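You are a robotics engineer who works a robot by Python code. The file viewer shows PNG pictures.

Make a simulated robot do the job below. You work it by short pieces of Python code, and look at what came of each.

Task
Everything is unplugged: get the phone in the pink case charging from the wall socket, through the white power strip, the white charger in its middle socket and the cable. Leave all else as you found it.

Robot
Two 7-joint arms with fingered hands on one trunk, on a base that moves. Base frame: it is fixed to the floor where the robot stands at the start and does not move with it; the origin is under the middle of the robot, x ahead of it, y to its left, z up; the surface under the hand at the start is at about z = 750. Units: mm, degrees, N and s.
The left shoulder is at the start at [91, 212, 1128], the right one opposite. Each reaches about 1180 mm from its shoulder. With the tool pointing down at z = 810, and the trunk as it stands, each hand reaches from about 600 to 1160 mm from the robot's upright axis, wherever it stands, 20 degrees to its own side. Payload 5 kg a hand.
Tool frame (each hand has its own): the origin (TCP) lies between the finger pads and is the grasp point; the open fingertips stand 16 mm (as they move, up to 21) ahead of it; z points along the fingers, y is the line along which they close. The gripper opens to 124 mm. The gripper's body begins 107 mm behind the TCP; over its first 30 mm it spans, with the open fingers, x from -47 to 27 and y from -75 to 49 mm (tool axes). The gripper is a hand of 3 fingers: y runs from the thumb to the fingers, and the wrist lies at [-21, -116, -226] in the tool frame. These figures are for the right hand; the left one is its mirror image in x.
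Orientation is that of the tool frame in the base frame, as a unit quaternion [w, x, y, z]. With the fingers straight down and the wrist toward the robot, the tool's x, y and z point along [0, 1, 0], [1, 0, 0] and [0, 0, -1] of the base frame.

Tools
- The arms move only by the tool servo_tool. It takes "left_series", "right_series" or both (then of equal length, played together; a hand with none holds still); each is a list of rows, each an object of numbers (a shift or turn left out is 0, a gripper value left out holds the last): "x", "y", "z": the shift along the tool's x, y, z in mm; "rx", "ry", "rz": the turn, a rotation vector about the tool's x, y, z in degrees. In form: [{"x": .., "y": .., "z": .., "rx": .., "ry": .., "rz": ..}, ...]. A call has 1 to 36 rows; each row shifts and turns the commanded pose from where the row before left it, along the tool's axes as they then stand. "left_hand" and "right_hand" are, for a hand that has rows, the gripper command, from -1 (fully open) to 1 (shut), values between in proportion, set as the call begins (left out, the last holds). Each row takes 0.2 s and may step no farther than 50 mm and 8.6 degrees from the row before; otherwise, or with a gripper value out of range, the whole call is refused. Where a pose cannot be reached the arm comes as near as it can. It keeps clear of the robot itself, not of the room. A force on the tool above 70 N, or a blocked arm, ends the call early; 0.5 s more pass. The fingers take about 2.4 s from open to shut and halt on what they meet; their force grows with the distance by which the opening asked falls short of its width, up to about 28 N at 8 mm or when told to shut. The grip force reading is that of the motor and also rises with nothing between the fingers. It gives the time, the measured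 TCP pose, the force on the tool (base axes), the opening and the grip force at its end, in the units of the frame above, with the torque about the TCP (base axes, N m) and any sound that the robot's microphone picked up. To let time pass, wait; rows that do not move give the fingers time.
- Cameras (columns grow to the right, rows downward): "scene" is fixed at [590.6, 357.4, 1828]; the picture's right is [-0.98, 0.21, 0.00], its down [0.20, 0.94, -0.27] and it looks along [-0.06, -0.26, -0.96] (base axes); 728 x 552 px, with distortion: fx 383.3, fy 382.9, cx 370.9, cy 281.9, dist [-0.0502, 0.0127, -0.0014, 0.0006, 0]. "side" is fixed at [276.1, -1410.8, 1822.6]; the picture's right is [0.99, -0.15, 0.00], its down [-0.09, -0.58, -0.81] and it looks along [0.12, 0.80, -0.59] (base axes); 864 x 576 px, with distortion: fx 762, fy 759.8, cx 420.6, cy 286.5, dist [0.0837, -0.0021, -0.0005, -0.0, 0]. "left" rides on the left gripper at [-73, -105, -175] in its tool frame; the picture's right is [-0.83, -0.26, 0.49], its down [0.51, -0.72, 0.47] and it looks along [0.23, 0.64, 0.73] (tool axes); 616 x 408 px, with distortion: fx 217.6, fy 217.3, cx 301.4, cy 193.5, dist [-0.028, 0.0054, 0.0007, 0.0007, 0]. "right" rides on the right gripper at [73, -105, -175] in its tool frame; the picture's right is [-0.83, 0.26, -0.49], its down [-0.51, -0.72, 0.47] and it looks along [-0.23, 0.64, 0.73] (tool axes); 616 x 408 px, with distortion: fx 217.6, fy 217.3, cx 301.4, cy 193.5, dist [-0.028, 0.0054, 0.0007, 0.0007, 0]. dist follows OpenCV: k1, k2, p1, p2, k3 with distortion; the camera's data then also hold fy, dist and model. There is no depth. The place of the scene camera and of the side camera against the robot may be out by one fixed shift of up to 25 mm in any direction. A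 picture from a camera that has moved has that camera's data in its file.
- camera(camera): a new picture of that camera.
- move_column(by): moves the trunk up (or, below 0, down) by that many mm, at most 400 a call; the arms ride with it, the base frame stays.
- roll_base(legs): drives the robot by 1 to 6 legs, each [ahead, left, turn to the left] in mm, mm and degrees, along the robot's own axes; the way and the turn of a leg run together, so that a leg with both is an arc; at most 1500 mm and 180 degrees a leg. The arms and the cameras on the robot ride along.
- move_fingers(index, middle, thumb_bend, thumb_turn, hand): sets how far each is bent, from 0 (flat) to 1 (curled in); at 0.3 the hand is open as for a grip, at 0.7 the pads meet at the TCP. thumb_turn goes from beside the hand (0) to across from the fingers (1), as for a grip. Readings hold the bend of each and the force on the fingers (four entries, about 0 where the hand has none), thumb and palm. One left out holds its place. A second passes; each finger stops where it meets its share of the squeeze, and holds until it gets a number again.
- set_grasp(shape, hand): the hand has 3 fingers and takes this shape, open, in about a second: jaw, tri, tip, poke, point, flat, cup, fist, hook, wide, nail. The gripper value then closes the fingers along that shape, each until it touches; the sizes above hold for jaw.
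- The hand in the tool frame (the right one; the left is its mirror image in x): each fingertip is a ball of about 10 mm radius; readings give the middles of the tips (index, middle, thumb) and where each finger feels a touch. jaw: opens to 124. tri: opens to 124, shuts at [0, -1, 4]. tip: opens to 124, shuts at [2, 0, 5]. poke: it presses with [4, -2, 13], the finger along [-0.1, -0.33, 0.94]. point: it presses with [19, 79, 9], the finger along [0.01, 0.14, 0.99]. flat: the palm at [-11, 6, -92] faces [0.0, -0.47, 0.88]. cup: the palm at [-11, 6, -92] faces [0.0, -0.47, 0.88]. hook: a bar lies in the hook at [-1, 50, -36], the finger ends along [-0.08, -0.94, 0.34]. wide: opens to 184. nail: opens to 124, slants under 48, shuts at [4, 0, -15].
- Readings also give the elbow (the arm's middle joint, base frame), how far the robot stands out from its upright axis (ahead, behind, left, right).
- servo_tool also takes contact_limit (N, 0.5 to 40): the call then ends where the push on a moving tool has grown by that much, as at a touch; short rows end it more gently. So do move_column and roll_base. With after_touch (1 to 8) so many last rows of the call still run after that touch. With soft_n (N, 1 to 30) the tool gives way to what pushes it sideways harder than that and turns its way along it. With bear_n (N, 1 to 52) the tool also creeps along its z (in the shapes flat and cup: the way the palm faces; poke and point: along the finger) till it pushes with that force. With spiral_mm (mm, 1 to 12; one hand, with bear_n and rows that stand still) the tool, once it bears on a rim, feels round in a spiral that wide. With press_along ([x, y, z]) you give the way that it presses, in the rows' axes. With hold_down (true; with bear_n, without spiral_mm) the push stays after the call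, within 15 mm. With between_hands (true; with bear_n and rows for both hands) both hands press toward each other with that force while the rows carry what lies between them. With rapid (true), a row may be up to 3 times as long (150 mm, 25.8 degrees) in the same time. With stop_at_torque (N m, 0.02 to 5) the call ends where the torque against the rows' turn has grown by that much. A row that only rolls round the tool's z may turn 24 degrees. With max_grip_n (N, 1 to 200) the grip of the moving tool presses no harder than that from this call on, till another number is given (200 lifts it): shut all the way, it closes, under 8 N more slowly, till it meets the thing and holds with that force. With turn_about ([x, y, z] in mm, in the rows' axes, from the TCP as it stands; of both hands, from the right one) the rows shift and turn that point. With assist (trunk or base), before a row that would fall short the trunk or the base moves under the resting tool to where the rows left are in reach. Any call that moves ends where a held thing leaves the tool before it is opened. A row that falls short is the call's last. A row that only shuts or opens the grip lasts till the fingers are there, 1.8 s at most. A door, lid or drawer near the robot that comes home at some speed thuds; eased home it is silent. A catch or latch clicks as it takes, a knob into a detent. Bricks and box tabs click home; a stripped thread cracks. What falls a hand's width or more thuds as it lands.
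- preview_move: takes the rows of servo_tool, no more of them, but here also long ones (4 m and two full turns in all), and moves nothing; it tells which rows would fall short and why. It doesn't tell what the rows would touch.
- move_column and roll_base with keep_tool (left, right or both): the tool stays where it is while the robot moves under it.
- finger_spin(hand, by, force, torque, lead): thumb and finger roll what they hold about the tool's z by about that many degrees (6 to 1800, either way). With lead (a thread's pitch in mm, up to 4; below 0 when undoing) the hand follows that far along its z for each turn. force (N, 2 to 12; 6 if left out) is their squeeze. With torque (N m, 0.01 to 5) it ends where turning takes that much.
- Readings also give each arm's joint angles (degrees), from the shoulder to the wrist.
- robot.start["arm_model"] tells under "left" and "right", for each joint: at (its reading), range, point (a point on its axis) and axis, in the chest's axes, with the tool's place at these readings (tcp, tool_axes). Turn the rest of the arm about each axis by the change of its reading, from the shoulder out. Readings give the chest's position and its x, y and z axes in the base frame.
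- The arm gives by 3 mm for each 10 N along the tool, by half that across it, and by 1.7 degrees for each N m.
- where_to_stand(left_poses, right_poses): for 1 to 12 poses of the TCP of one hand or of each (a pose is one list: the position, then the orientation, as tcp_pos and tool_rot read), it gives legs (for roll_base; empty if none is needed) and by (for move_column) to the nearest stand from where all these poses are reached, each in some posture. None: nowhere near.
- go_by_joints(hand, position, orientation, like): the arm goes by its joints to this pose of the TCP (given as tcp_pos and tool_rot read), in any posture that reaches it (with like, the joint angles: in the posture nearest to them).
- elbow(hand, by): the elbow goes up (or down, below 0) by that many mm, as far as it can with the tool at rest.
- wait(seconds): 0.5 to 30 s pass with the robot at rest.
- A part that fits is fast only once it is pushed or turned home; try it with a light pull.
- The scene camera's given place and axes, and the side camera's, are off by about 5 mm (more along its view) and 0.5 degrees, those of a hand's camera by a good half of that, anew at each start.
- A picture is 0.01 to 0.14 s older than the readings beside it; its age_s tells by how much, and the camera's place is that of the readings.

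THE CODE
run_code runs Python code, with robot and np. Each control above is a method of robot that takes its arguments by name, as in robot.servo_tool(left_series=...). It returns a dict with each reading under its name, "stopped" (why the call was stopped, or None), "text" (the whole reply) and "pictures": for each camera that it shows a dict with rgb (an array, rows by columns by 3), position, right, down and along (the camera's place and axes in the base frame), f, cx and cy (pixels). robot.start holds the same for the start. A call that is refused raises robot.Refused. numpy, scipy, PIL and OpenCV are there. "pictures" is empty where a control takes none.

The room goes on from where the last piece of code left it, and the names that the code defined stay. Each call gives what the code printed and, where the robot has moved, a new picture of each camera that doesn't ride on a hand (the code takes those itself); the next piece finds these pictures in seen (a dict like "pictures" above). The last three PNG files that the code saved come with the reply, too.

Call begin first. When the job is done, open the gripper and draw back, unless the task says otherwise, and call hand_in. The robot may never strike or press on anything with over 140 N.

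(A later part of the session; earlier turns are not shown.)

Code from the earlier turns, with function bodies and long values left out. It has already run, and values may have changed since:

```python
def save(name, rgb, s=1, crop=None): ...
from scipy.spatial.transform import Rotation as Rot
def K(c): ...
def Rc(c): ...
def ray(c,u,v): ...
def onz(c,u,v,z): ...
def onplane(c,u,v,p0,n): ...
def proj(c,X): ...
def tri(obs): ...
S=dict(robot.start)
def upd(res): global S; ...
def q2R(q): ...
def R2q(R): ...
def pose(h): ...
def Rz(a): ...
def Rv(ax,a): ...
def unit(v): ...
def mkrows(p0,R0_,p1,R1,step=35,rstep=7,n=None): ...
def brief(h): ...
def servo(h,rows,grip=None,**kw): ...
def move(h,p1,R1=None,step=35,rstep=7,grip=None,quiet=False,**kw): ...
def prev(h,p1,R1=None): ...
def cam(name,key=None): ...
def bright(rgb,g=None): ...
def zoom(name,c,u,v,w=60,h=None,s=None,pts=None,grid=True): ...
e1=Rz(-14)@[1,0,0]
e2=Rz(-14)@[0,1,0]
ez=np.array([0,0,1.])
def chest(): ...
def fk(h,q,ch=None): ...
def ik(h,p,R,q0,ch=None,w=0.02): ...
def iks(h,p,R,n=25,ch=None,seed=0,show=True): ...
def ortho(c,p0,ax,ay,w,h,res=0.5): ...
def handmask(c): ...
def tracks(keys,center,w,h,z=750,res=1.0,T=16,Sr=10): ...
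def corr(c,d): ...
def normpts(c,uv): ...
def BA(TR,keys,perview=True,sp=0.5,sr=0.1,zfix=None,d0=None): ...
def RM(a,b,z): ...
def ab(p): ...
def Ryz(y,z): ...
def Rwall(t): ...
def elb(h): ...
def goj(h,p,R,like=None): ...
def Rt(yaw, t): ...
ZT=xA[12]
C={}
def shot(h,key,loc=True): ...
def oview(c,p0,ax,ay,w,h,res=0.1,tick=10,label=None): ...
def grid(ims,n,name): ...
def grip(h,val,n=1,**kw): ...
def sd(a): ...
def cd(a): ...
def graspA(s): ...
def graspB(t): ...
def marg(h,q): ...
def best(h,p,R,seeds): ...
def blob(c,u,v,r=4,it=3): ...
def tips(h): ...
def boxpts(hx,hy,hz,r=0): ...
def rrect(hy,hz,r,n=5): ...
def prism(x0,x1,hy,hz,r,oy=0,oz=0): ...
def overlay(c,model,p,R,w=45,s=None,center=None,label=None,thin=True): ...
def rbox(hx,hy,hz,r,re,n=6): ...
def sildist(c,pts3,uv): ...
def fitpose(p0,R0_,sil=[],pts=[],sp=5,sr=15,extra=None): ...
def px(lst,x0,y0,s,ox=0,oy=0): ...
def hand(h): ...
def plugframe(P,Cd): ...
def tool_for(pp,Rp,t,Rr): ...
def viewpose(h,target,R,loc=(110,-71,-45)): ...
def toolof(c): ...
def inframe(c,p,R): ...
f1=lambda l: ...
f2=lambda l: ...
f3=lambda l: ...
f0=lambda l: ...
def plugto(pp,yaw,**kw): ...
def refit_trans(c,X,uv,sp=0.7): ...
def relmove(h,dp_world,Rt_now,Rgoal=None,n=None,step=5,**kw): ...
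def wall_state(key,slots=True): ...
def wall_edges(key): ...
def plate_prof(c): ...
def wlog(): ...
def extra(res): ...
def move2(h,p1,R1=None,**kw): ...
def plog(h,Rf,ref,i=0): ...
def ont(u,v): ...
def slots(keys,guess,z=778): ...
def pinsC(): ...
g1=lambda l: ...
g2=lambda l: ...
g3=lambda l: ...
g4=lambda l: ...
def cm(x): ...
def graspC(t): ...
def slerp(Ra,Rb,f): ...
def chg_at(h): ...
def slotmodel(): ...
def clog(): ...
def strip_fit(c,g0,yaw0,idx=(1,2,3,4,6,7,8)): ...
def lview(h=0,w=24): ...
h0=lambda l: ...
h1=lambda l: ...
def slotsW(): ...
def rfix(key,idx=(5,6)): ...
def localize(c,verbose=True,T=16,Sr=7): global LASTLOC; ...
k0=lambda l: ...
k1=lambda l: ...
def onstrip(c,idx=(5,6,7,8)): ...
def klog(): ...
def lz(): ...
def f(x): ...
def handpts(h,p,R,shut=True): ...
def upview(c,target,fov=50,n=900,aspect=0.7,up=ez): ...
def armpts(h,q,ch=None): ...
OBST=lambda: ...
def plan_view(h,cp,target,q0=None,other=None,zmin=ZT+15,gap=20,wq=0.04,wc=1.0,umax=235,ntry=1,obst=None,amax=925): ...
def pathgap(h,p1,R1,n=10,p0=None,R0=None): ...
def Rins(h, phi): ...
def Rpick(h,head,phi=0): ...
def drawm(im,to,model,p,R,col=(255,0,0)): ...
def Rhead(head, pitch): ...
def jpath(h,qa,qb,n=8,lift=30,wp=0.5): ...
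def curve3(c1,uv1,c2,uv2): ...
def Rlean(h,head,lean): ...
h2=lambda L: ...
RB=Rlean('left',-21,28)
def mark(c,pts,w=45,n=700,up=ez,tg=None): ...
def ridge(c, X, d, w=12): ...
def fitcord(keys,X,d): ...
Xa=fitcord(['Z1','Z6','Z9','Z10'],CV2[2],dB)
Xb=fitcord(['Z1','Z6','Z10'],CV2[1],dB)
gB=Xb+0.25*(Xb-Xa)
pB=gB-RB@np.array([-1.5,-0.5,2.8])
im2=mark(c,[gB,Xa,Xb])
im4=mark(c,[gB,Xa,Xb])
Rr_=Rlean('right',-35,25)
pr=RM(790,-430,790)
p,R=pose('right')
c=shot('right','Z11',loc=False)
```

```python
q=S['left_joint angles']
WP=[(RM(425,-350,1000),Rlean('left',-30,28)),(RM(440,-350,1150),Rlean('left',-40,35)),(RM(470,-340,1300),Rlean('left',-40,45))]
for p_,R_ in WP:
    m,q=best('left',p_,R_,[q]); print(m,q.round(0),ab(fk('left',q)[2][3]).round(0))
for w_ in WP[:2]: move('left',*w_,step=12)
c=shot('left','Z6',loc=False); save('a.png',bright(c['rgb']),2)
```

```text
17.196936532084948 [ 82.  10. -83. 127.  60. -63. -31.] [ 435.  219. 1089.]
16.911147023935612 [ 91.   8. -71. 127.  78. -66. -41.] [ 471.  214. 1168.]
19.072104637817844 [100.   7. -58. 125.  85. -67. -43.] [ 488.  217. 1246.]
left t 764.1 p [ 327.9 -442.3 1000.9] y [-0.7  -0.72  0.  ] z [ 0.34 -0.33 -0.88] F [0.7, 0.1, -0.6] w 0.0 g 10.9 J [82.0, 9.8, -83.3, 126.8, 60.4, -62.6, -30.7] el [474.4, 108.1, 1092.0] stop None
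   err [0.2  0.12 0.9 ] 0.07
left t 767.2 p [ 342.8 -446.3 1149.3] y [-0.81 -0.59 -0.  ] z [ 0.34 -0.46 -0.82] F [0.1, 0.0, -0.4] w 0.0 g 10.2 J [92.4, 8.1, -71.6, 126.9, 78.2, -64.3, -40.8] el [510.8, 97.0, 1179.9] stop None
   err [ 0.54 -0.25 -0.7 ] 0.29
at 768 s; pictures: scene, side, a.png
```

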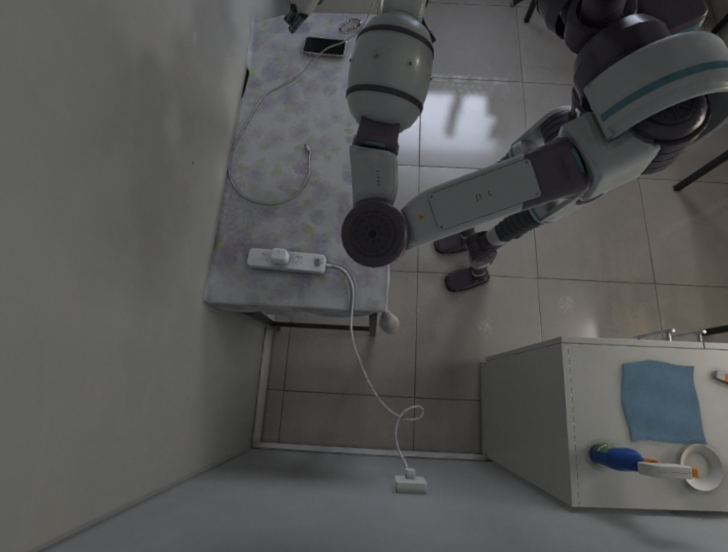

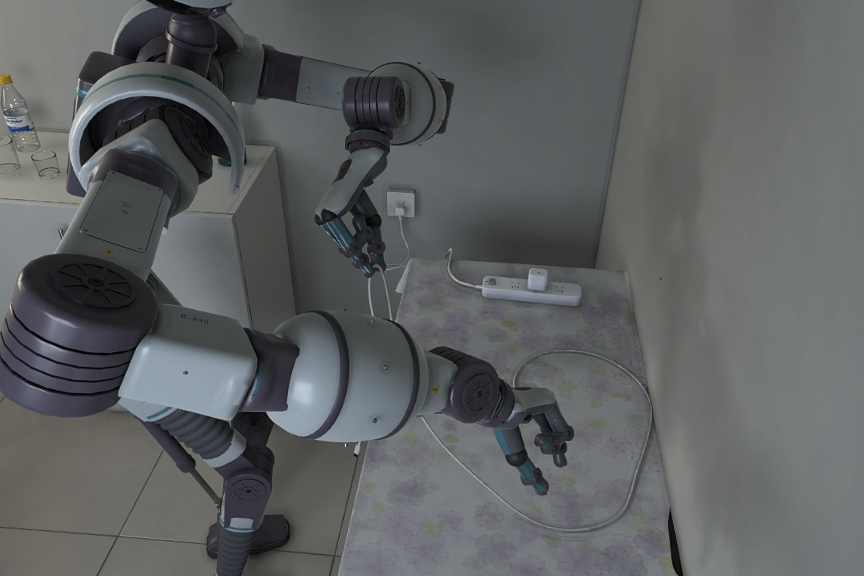

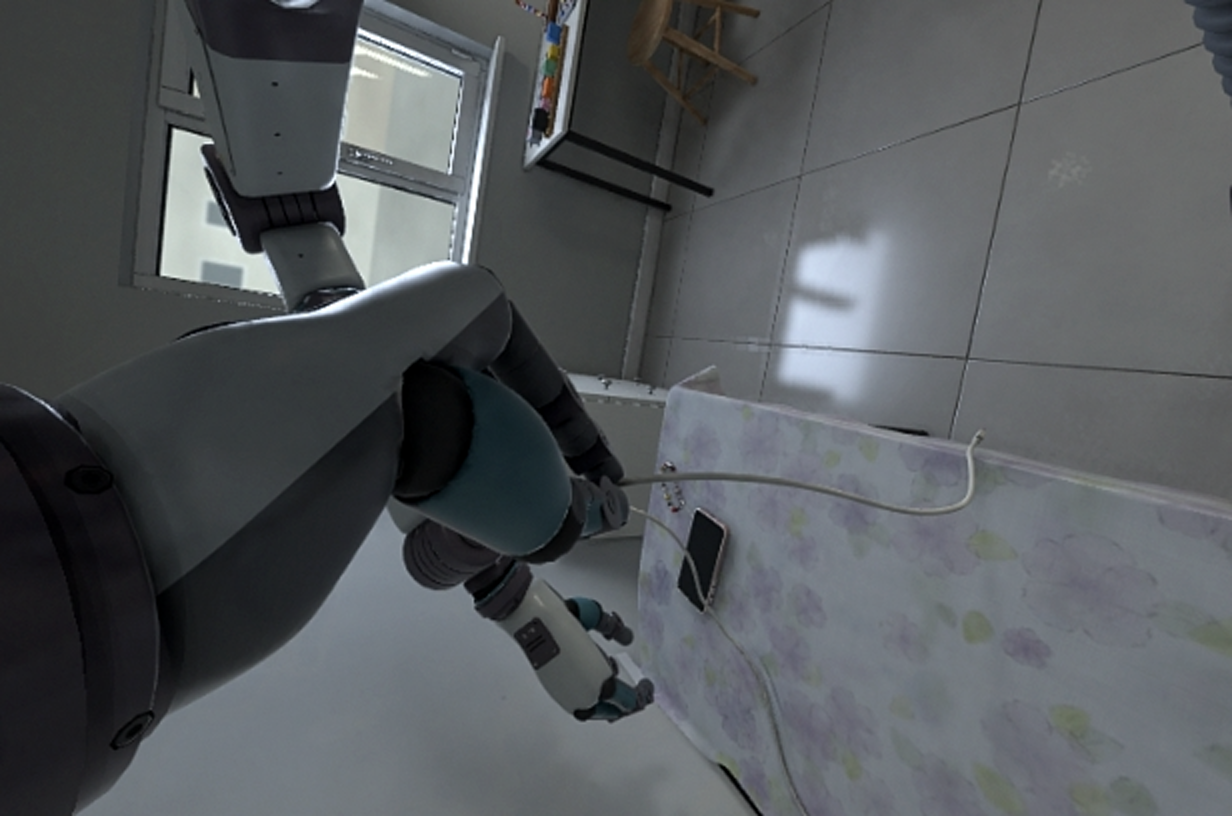

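```python
move('left',*WP[2],step=12)
WP3=(RM(600,-270,1320),Rlean('left',-40,45)); print(best('left',*WP3,[S['left_joint angles']]))
move('left',*WP3,step=8)
upd(robot.wait(seconds=3))
c=shot('left','Z6',loc=False); save('a.png',bright(c['rgb']),2)
c=shot('right','Z12',loc=False); save('b.png',bright(c['rgb']),2)
```

```text
left t 770.7 p [ 373.  -441.1 1300.6] y [-0.81 -0.58  0.  ] z [ 0.41 -0.58 -0.7 ] F [0.1, 0.2, 0.6] w 0.0 g 9.8 J [100.5, 8.1, -59.1, 125.1, 85.3, -65.3, -43.7] el [526.6, 100.2, 1254.9] stop None
   err [-0.79  2.5   0.6 ] 0.4
(np.float64(33.43049294658368), array([ 98.13,  12.49, -53.39, 110.57,  96.1 , -70.32, -64.39]))
left t 775.1 p [ 516.5 -408.1 1319.6] y [-0.81 -0.59 -0.  ] z [ 0.41 -0.57 -0.71] F [-0.5, -0.2, -0.6] w 0.0 g 9.4 J [99.6, 12.9, -54.3, 110.5, 96.8, -69.4, -64.2] el [520.2, 140.3, 1243.5] stop None
   err [-0.36 -0.97 -0.4 ] 0.17
at 778 s; pictures: scene, side, a.png, b.png
```

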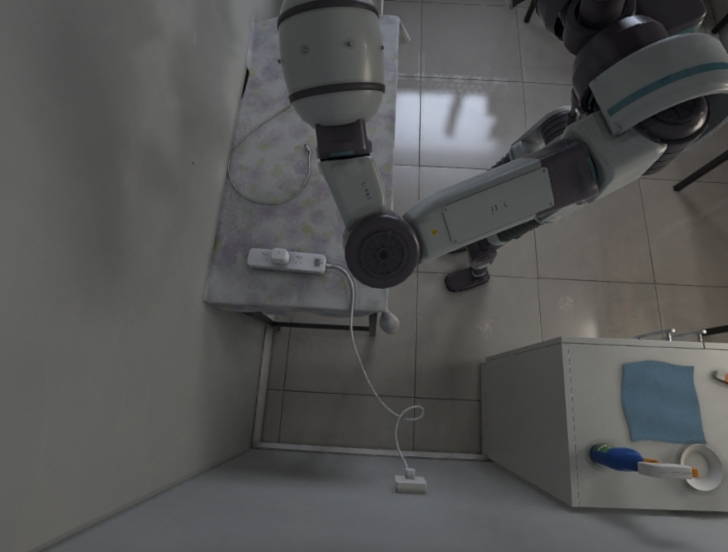

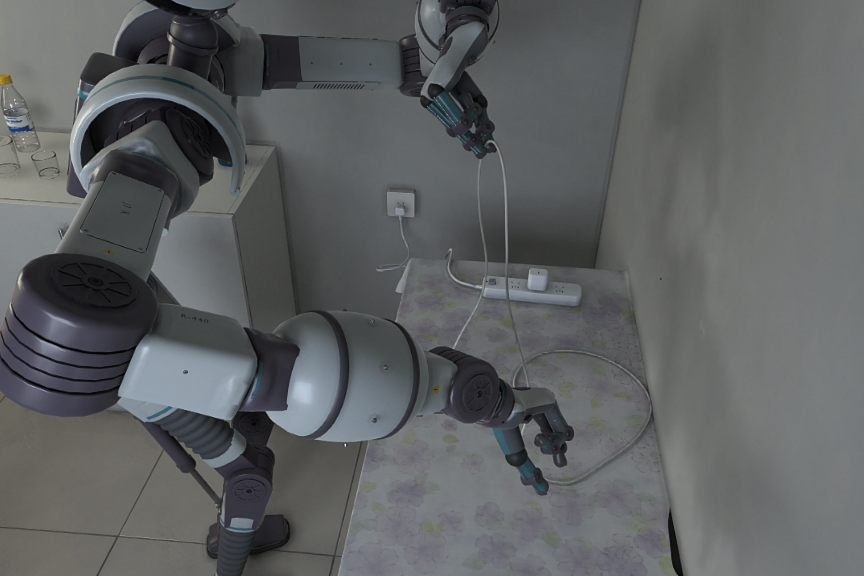

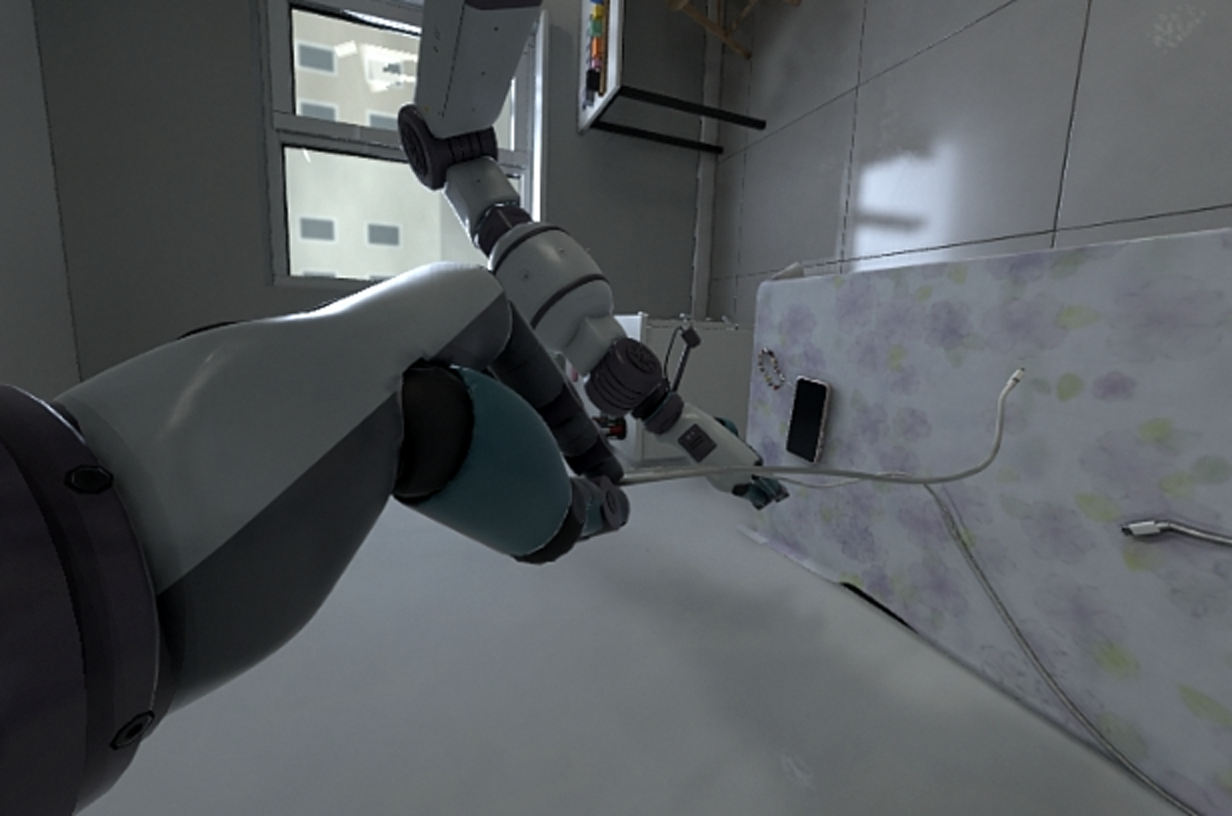

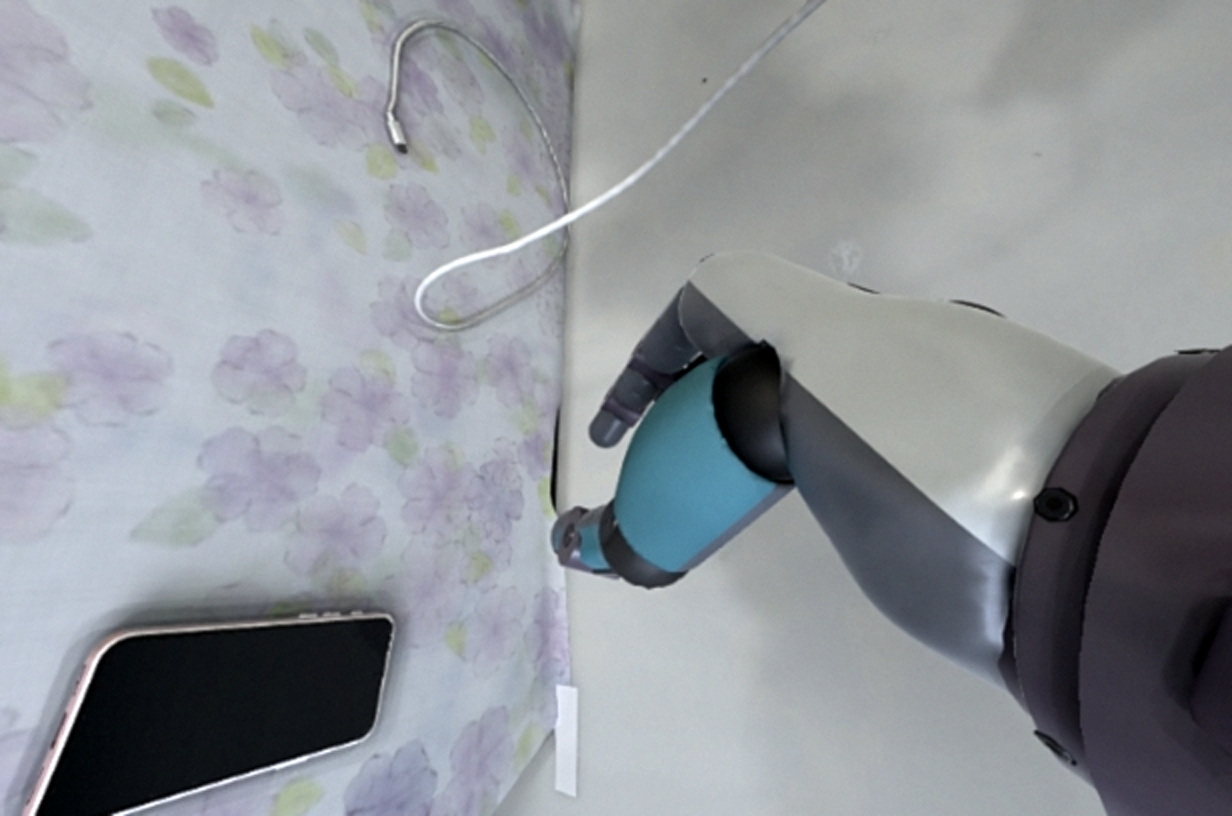

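```python
for z in (860,890,920): print(ab(onz(C['Z6'],509,187,z)))
K0=onz(C['Z6'],509,187,890)
strand=np.array([RM(620,-290,1280),RM(640,-310,1150),RM(660,-340,1000),RM(680,-380,850),RM(710,-410,770)])
hang=np.array([K0,K0+[20,0,60],K0+[45,0,140],K0+[60,0,240]])
def OB(): 
    Po,ro=OBST(); return np.vstack([Po,strand,hang]),np.r_[ro,[25]*5,[15]*4]
pR,RR,qR=plan_view('right',K0-140*e2-40*e1+20*ez,K0,q0=[45,75,-60,120,30,-10,20],ntry=5,gap=30,zmin=ZT+30,obst=OB()); pathgap('right',pR,RR)
print(np.round(np.c_[e1,e2,ez].T@RR,2))
```

```text
[ 554.75 -323.71  860.  ]
[ 553.38 -309.9   890.  ]
[ 552.01 -296.1   920.  ]
right cost 11 camerr [-0.  0. -0.] tcp [ 498. -249.  838.] q [ 57.  84. -90. 129. -62.   9. -36.] gap 30 zmin 791 el [ 301. -784. 1239.] uv [228. 307.]
path gap 307 zmin 791 amax 756 rot 137
[[ 0.71 -0.51  0.49]
 [-0.47  0.18  0.86]
 [-0.53 -0.84 -0.11]]
at 778 s; pictures: none, as the robot has not moved
```

```python
def Rside(yaw,phi): # right hand, y ahead (room yaw), fingers sloping toward the left, camera up
    return Rz(yaw)@Rv(e1,phi)@Rt(-14,0)
RS=Rside(0,60); print(np.round(np.c_[e1,e2,ez].T@RS,2))
pS=RM(520,-430,880); print(best('right',pS,RS,[S['right_joint angles'],[45,75,-60,120,30,-10,20]]))
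move('right',RM(590,-560,950),Rside(20,35),quiet=True); move('right',pS,RS); elb('right')
c=shot('right','K1',loc=False); save('b.png',bright(c['rgb']),2)
```

```text
[[-0.    1.    0.  ]
 [ 0.5  -0.    0.87]
 [ 0.87  0.   -0.5 ]]
(np.float64(23.706069690768018), array([ 37.11,  99.52, -79.14, 120.29,  65.55,  32.96,  65.62]))
right t 782.5 p [ 402.5 -551.5  886. ] y [ 0.97 -0.22 -0.  ] z [ 0.19  0.83 -0.52] F [-1.0, 0.1, 0.2] w 35.5 g 0.2 J [126.4, 115.2, -146.6, 120.1, 165.0, -17.5, -44.4] el [-117.9, -801.8, 1230.8] stop None
   err [ 1.97 -8.47  6.  ] 1.97
   elbow room [  79.58 -806.51 1230.8 ]
at 783 s; pictures: scene, side, b.png
```

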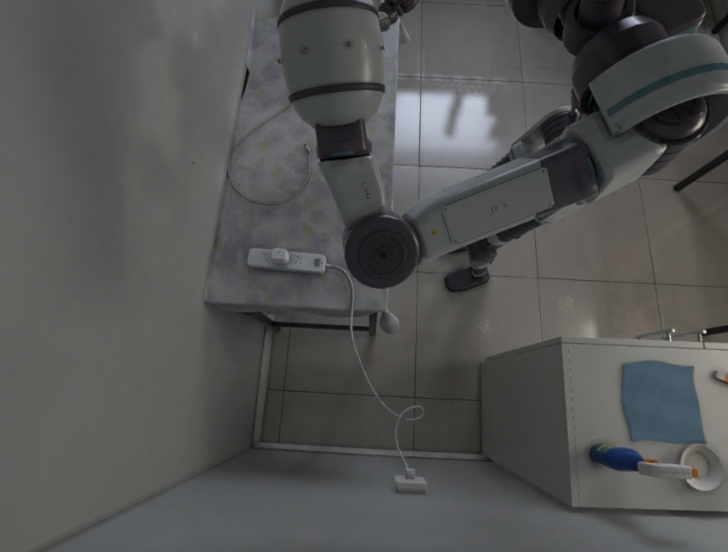

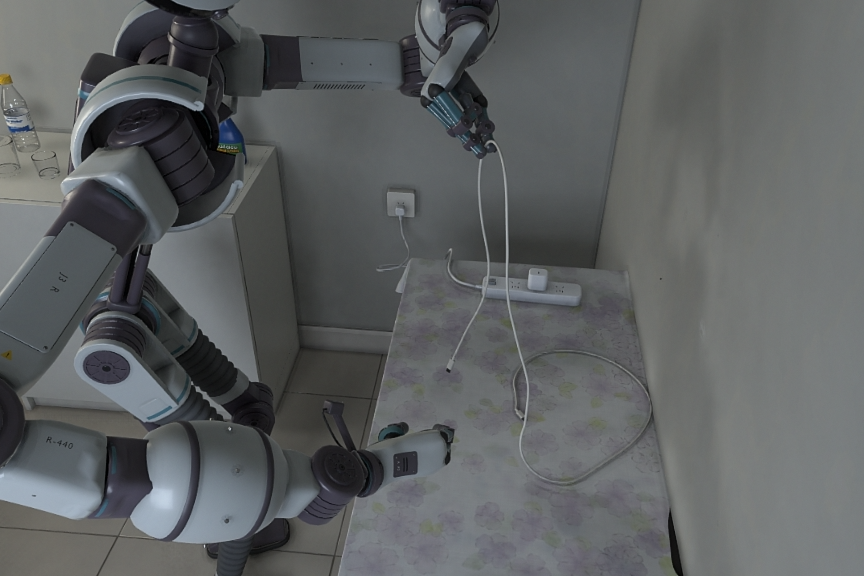

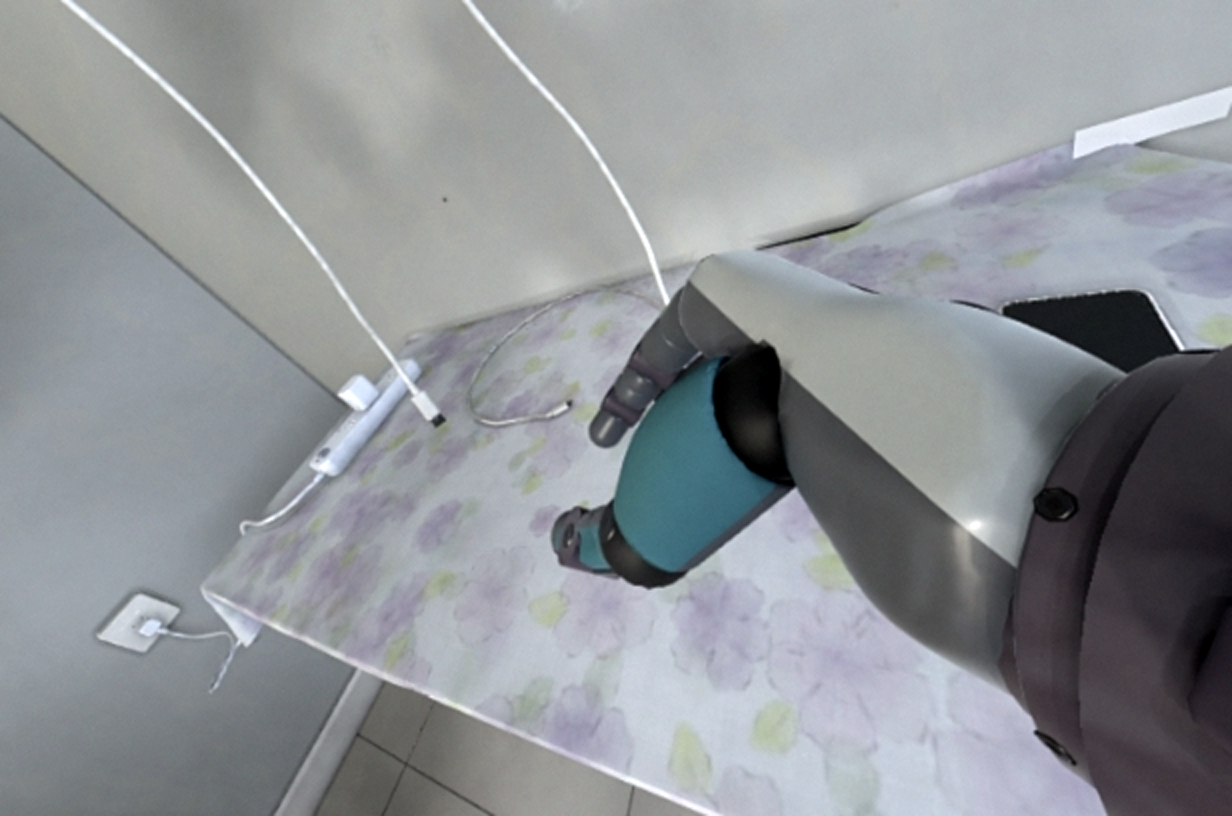

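```python
X,res=tri([(C['K1'],213.3,203.3),(C['Z6'],508,188)]); print(ab(X),res)
move('left',RM(625,-150,1290),Rlean('left',-40,45),step=8)
for p_,R_ in [(RM(580,-200,860),RS),(RM(560,-400,930),RS),(RM(600,-450,950),Rside(10,30))]:
    o=iks('right',p_,R_,n=14,show=False); print(ab(p_))
    for m,q,el,wr,i in o[:5]: print('   ',i,'m %.0f'%m,q.round(0),'el',ab(el).round(0),'wr',ab(wr).round(0))
```

```text
[ 556.6  -303.6   909.05] [2.41 2.41]
left t 787.0 p [ 569.2 -298.3 1290.3] y [-0.81 -0.59 -0.  ] z [ 0.42 -0.57 -0.71] F [0.8, 0.8, -0.5] w 0.0 g 9.6 J [93.5, 24.0, -49.2, 111.7, 103.6, -73.5, -75.2] el [487.1, 234.9, 1204.6] stop None
   err [-0.95 -1.55  0.3 ] 0.22
[ 580. -200.  860.]
    6 m 19 [  -2.   46.   -7.  125. -128.   24. -124.] el [ 126. -690.  984.] wr [ 464. -406.  954.]
    2 m 19 [  -2.   23.    7.  125. -119.   45. -148.] el [  52. -555.  889.] wr [ 464. -406.  954.]
    1 m 19 [  82.   75. -114.  125.  124.   28.   10.] el [ 371. -746. 1222.] wr [ 464. -406.  954.]
    0 m 19 [  93.   73. -127.  125.  122.   31.   14.] el [ 392. -737. 1240.] wr [ 464. -406.  954.]
    13 m 19 [ 13.  69. -35. 125. -16. -14. 138.] el [ 248. -760. 1111.] wr [ 464. -406.  954.]
[ 560. -400.  930.]
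    8 m 20 [  67.  101.  -97.  124. -121.  -20. -105.] el [ 210. -809. 1341.] wr [ 444. -606. 1024.]
    7 m 20 [  34.  102.  -68.  124. -111.  -27. -113.] el [ 249. -798. 1373.] wr [ 444. -606. 1024.]
    9 m 20 [  19.  103.  -55.  124. -107.  -30. -115.] el [ 272. -789. 1389.] wr [ 444. -606. 1024.]
    12 m 20 [  76.  101. -104.  124.   56.   19.   78.] el [ 201. -811. 1332.] wr [ 444. -606. 1024.]
    11 m 20 [ 39. 101. -73. 124.  68.  25.  68.] el [ 242. -801. 1367.] wr [ 444. -606. 1024.]
[ 600. -450.  950.]
    8 m 19 [  25.  111.  -48.  125. -130.   -2. -104.] el [ 257. -777. 1453.] wr [ 509. -599. 1135.]
    9 m 19 [   5.  120.  -37.  125.  -92.  -15. -136.] el [ 320. -729. 1514.] wr [ 509. -599. 1135.]
    7 m 19 [  21.  112.  -45.  125. -109.   -4. -124.] el [ 267. -771. 1464.] wr [ 509. -599. 1135.]
    0 m 19 [ 128.  109. -128.  125.   86.  -31.   26.] el [ 137. -812. 1247.] wr [ 509. -599. 1135.]
    1 m 19 [ 70. 104. -82. 125.  93. -14.  27.] el [ 193. -809. 1364.] wr [ 509. -599. 1135.]
at 787 s; pictures: scene, side
```

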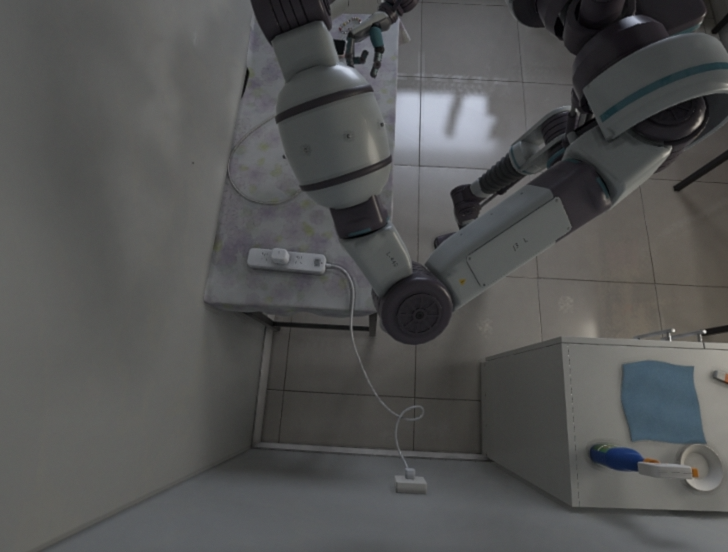

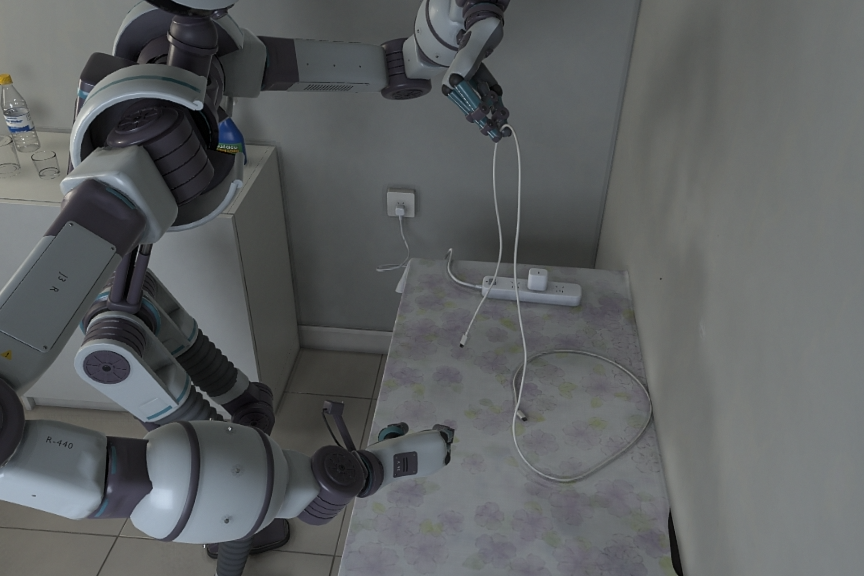

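```python
qa=np.array(S['right_joint angles']); pS=RM(540,-340,900)
qb,e=ik('right',pS,RS,[80,85,-108,125,100,22,35],w=0.05); print(qb.round(0),e)
JP=jpath('right',qa,qb,6,lift=30,wp=1.0)
try:
    goj('right',pS,RS,like=qb)
except robot.Refused as ex: print(ex)
c=shot('right','K2',loc=False); save('b.png',bright(c['rgb']),2)
```

```text
[  77.   95. -109.  127.   84.   20.   47.] 0.062656592097262
[ 119.  112. -139.  125.  152.  -12.  -29.] tcp [ 526. -420.  902.] head -91 pitch 54 y [ 1.    0.03 -0.03] zmin 880 el [  98. -812. 1256.]
[ 112.  110. -132.  129.  138.   -5.  -14.] tcp [ 529. -404.  915.] head -92 pitch 51 y [ 1.    0.01 -0.03] zmin 893 el [ 117. -815. 1280.]
[ 103.  107. -126.  131.  124.    1.    1.] tcp [ 532. -388.  921.] head -92 pitch 50 y [ 1.   -0.01 -0.02] zmin 899 el [ 141. -816. 1300.]
[  95.  103. -120.  132.  111.    7.   16.] tcp [ 535. -372.  920.] head -92 pitch 52 y [ 1.   -0.03 -0.01] zmin 898 el [ 171. -815. 1312.]
[  86.   99. -115.  130.   97.   14.   32.] tcp [ 538. -356.  912.] head -92 pitch 55 y [ 1.   -0.03 -0.  ] zmin 890 el [ 206. -811. 1313.]
[  77.   95. -109.  127.   84.   20.   47.] tcp [ 540. -340.  900.] head -90 pitch 60 y [ 1. -0.  0.] zmin 878 el [ 239. -805. 1302.]
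right t 792.1 p [ 442.  -460.   902.8] y [ 0.97 -0.24  0.01] z [ 0.22  0.84 -0.49] F [0.5, 0.3, 1.4] w 35.7 g 0.1 J [76.9, 94.3, -110.7, 126.7, 84.4, 21.0, 46.1] el [41.7, -841.6, 1303.8] stop None
at 792 s; pictures: scene, side, b.png
```

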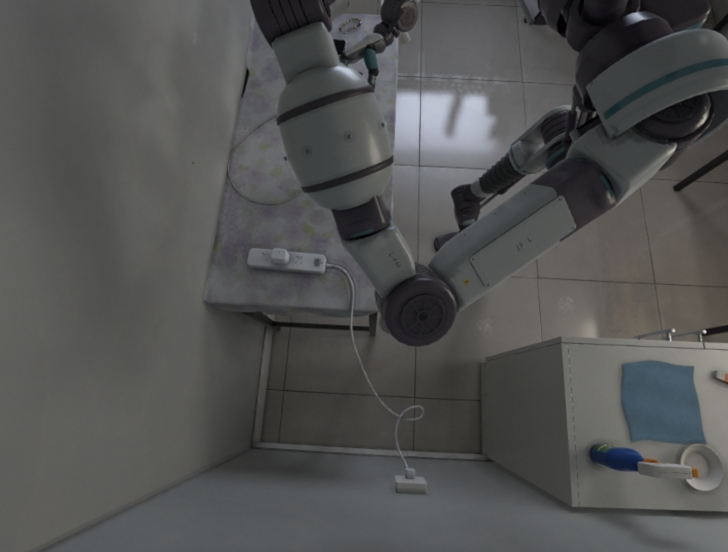

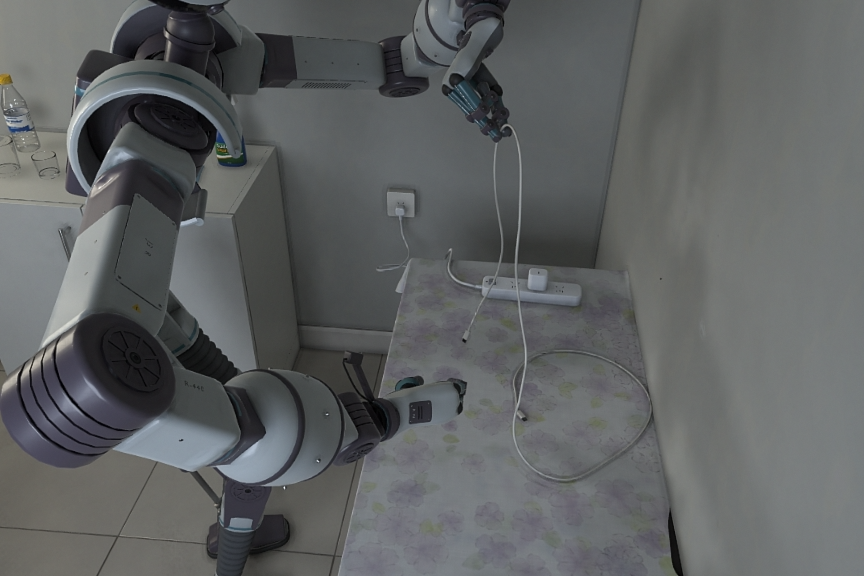

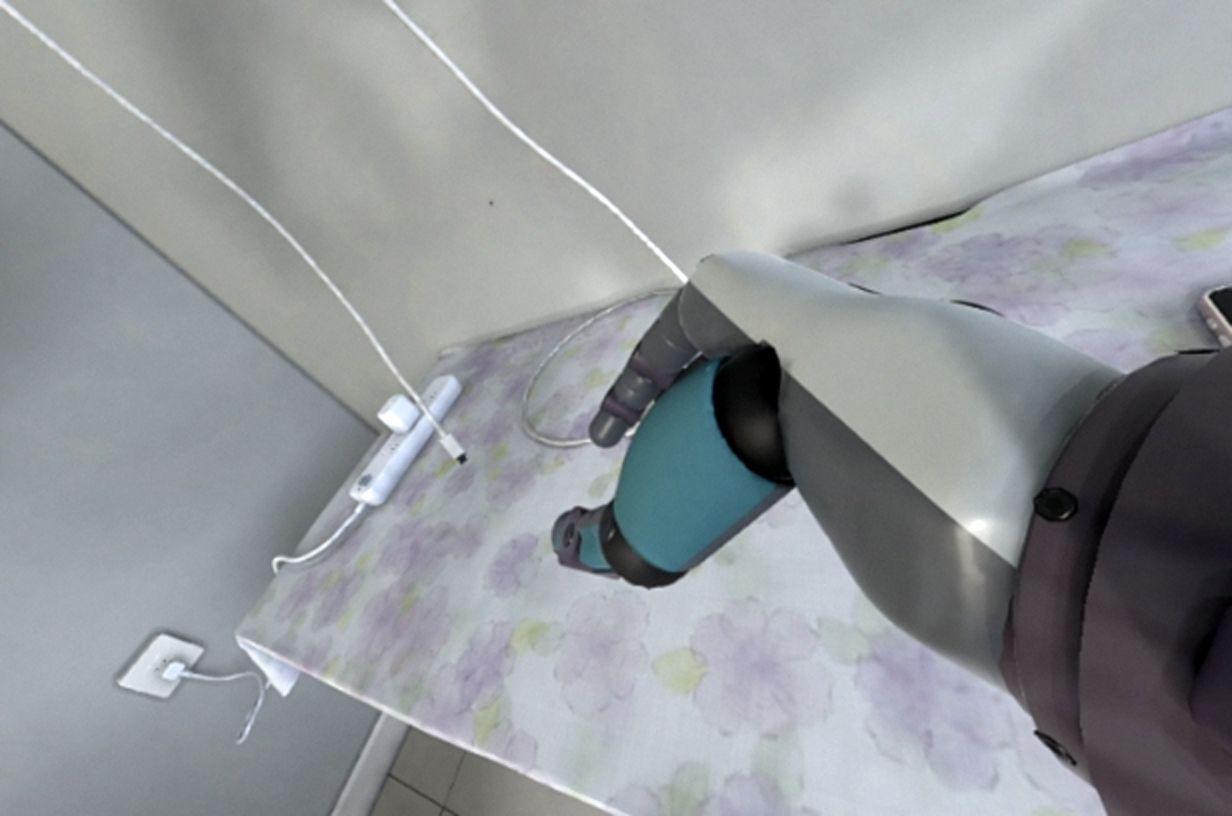

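```python
upd(robot.wait(seconds=2)); c=shot('right','K2',loc=False); cl=shot('left','K2l',loc=False)
K0=X+RM(25,120,-30); print(ab(K0),proj(c,K0),proj(cl,K0))
grip('right',0.85,3)
hang=np.array([K0,K0+[15,8,45],K0+[30,15,90],K0+[45,20,150],K0+[45,20,240]])
strand=np.array([RM(650,-170,1250),RM(655,-190,1120),RM(670,-250,1000),RM(685,-310,880),RM(665,-340,800),RM(690,-400,760)])
P_=[]
for d in [-95*e2-55*e1+15*ez,-30*e2-105*e1+15*ez]:
    pR,RR,qR=plan_view('right',K0+d,K0,ntry=3,gap=25,zmin=ZT+25,obst=OB(),wq=0.15); pathgap('right',pR,RR); P_.append((pR,RR,qR))
    print(np.round(np.c_[e1,e2,ez].T@RR,2))
```

```text
[ 581.6  -183.6   879.05] [226.86 226.14] [509.63 189.69]
Traceback (most recent call last):
  File "code166", line 8, in <module>
    pR,RR,qR=plan_view('right',K0+d,K0,ntry=3,gap=25,zmin=ZT+25,obst=OB(),wq=0.15); pathgap('right',pR,RR); P_.append((pR,RR,qR))
             ~~~~~~~~~^^^^^^^^^^^^^^^^^^^^^^^^^^^^^^^^^^^^^^^^^^^^^^^^^^^^^^^^^^^^
  File "code107", line 30, in plan_view
    s=least_squares(f,qs,bounds=(lo,hi),max_nfev=80); out.append((s.cost,s.x,s.fun))
  File "code107", line 23, in f
    D=np.linalg.norm(P[:,None]-P2[None],axis=2)-r[:,None]-r2[None]
      ~~~~~~~~~~~~~~~~~~~~~~~~~~~~~~~~~~~~~~~~~~~~~~~~~~~^~~~~~~~~
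ValueError: operands could not be broadcast together with shapes (17,32) (1,30)
at 796 s; pictures: scene, side
```

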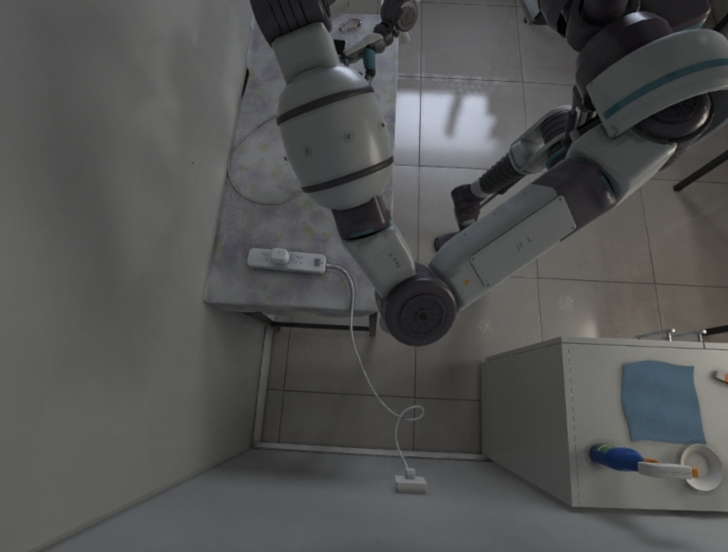

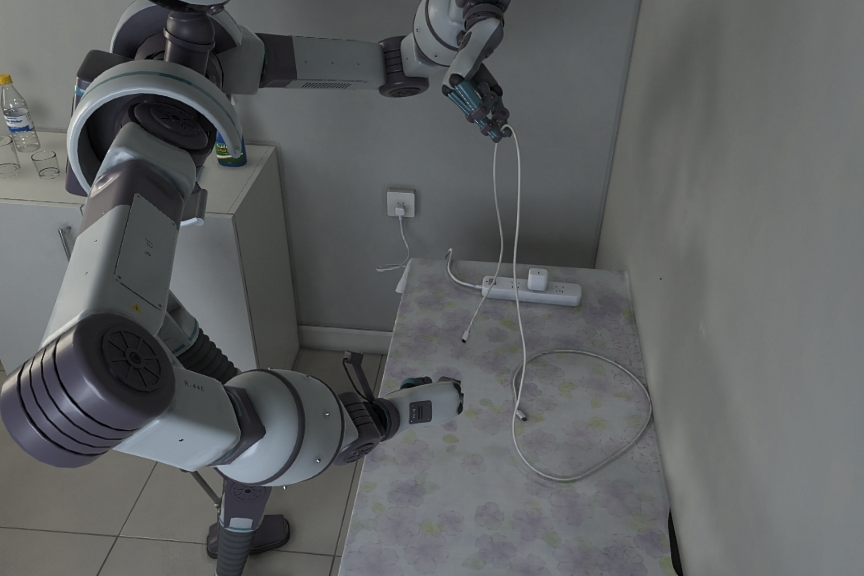

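```python
def OB(): 
    Po,ro=OBST(); return np.vstack([Po,strand,hang]),np.r_[ro,[20]*len(strand),[12]*len(hang)]
def pathgap(h,p1,R1,n=10,p0=None,R0=None,obst=None):
    o='left' if h=='right' else 'right'; _,_,P2,r2=armpts(o,np.array(S[o+'_joint angles']))
    Po,ro=OBST() if obst is None else obst; P2=np.vstack([P2,Po]); r2=np.r_[r2,ro]
    if p0 is None: p0,R0=pose(h)
    rv=Rot.from_matrix(R0.T@R1).as_rotvec(); out=[]
    for t in np.linspace(0,1,n+1):
        P,r=handpts(h,p0+(p1-p0)*t,R0@Rot.from_rotvec(rv*t).as_matrix())
        out.append(((np.linalg.norm(P[:,None]-P2[None],axis=2)-r[:,None]-r2[None]).min(),(P[:,2]-r).min(),(P@e1+r).max()))
    out=np.array(out); print('path gap %.0f zmin %.0f amax %.0f rot %.0f'%(out[:,0].min(),out[:,1].min(),out[:,2].max(),np.degrees(np.linalg.norm(rv)))); return out[:,0].min()
P_=[]
for d in [-120*e2-50*e1+60*ez,-20*e2-120*e1+60*ez]:
    pR,RR,qR=plan_view('right',K0+d,K0,ntry=3,gap=15,zmin=ZT+25,obst=OB(),wq=0.15); pathgap('right',pR,RR,obst=OB()); P_.append((pR,RR,qR))
    print(np.round(np.c_[e1,e2,ez].T@RR,2))
```

```text
right cost 14 camerr [ 0. -0. -0.] tcp [ 613. -167.  796.] q [  76.   65. -108.  109.   89.   19.   41.] gap 22 zmin 774 el [ 415. -702. 1179.] uv [236. 202.]
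path gap 15 zmin 774 amax 686 rot 13
[[-0.14  0.97 -0.18]
 [ 0.48  0.22  0.85]
 [ 0.86  0.03 -0.5 ]]
right cost 90 camerr [-0. -1. -0.] tcp [560. -39. 845.] q [  60.   48. -100.  124.  143.   60.   67.] gap 69 zmin 774 el [ 428. -607. 1049.] uv [209.  73.]
path gap -4 zmin 774 amax 600 rot 86
[[ 0.69  0.45  0.57]
 [-0.58 -0.13  0.81]
 [ 0.43 -0.89  0.17]]
at 796 s; pictures: none, as the robot has not moved
```

```python
pR,RR,qR=P_[0]
move('right',RM(570,-270,805),RR,quiet=True); shot('right','K3',loc=False); move('right',pR,RR,step=20); shot('right','K4',loc=False)
move('right',pR-35*e1+10*e2,Rz(-22)@RR,step=15); shot('right','K5',loc=False)
def show(k,tg,w=22,n=660):
    return upview(C[k],tg,w,n=n,aspect=1.0)
ims=[show(k,K0)[0] for k in ['K3','K4','K5']]; grid(ims,2,'a.png'); print([ab(C[k]['position']).round(0) for k in ['K3','K4','K5']])
```

```text
right t 799.6 p [ 551.9 -309.4  795.5] y [ 1.   -0.02  0.03] z [ 0.03  0.86 -0.51] F [-0.1, -0.4, -0.6] w 7.3 g 0.0 J [71.7, 65.9, -103.2, 109.2, 90.0, 16.7, 38.4] el [224.0, -783.6, 1171.2] stop None
   err [-2.21  0.42 -0.86] 0.55
right t 801.0 p [ 523.7 -292.8  796.2] y [ 0.92 -0.4   0.03] z [ 0.36  0.79 -0.5 ] F [-0.8, 0.3, 0.6] w 7.3 g 0.0 J [66.0, 64.0, -105.7, 120.4, 129.7, 44.7, 2.9] el [216.7, -775.8, 1141.5] stop None
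   err [ 1.14 -1.15 -0.16] 0.27
[array([ 488., -410.,  949.]), array([ 529., -302.,  939.]), array([ 452., -254.,  937.])]
at 801 s; pictures: scene, side, a.png
```

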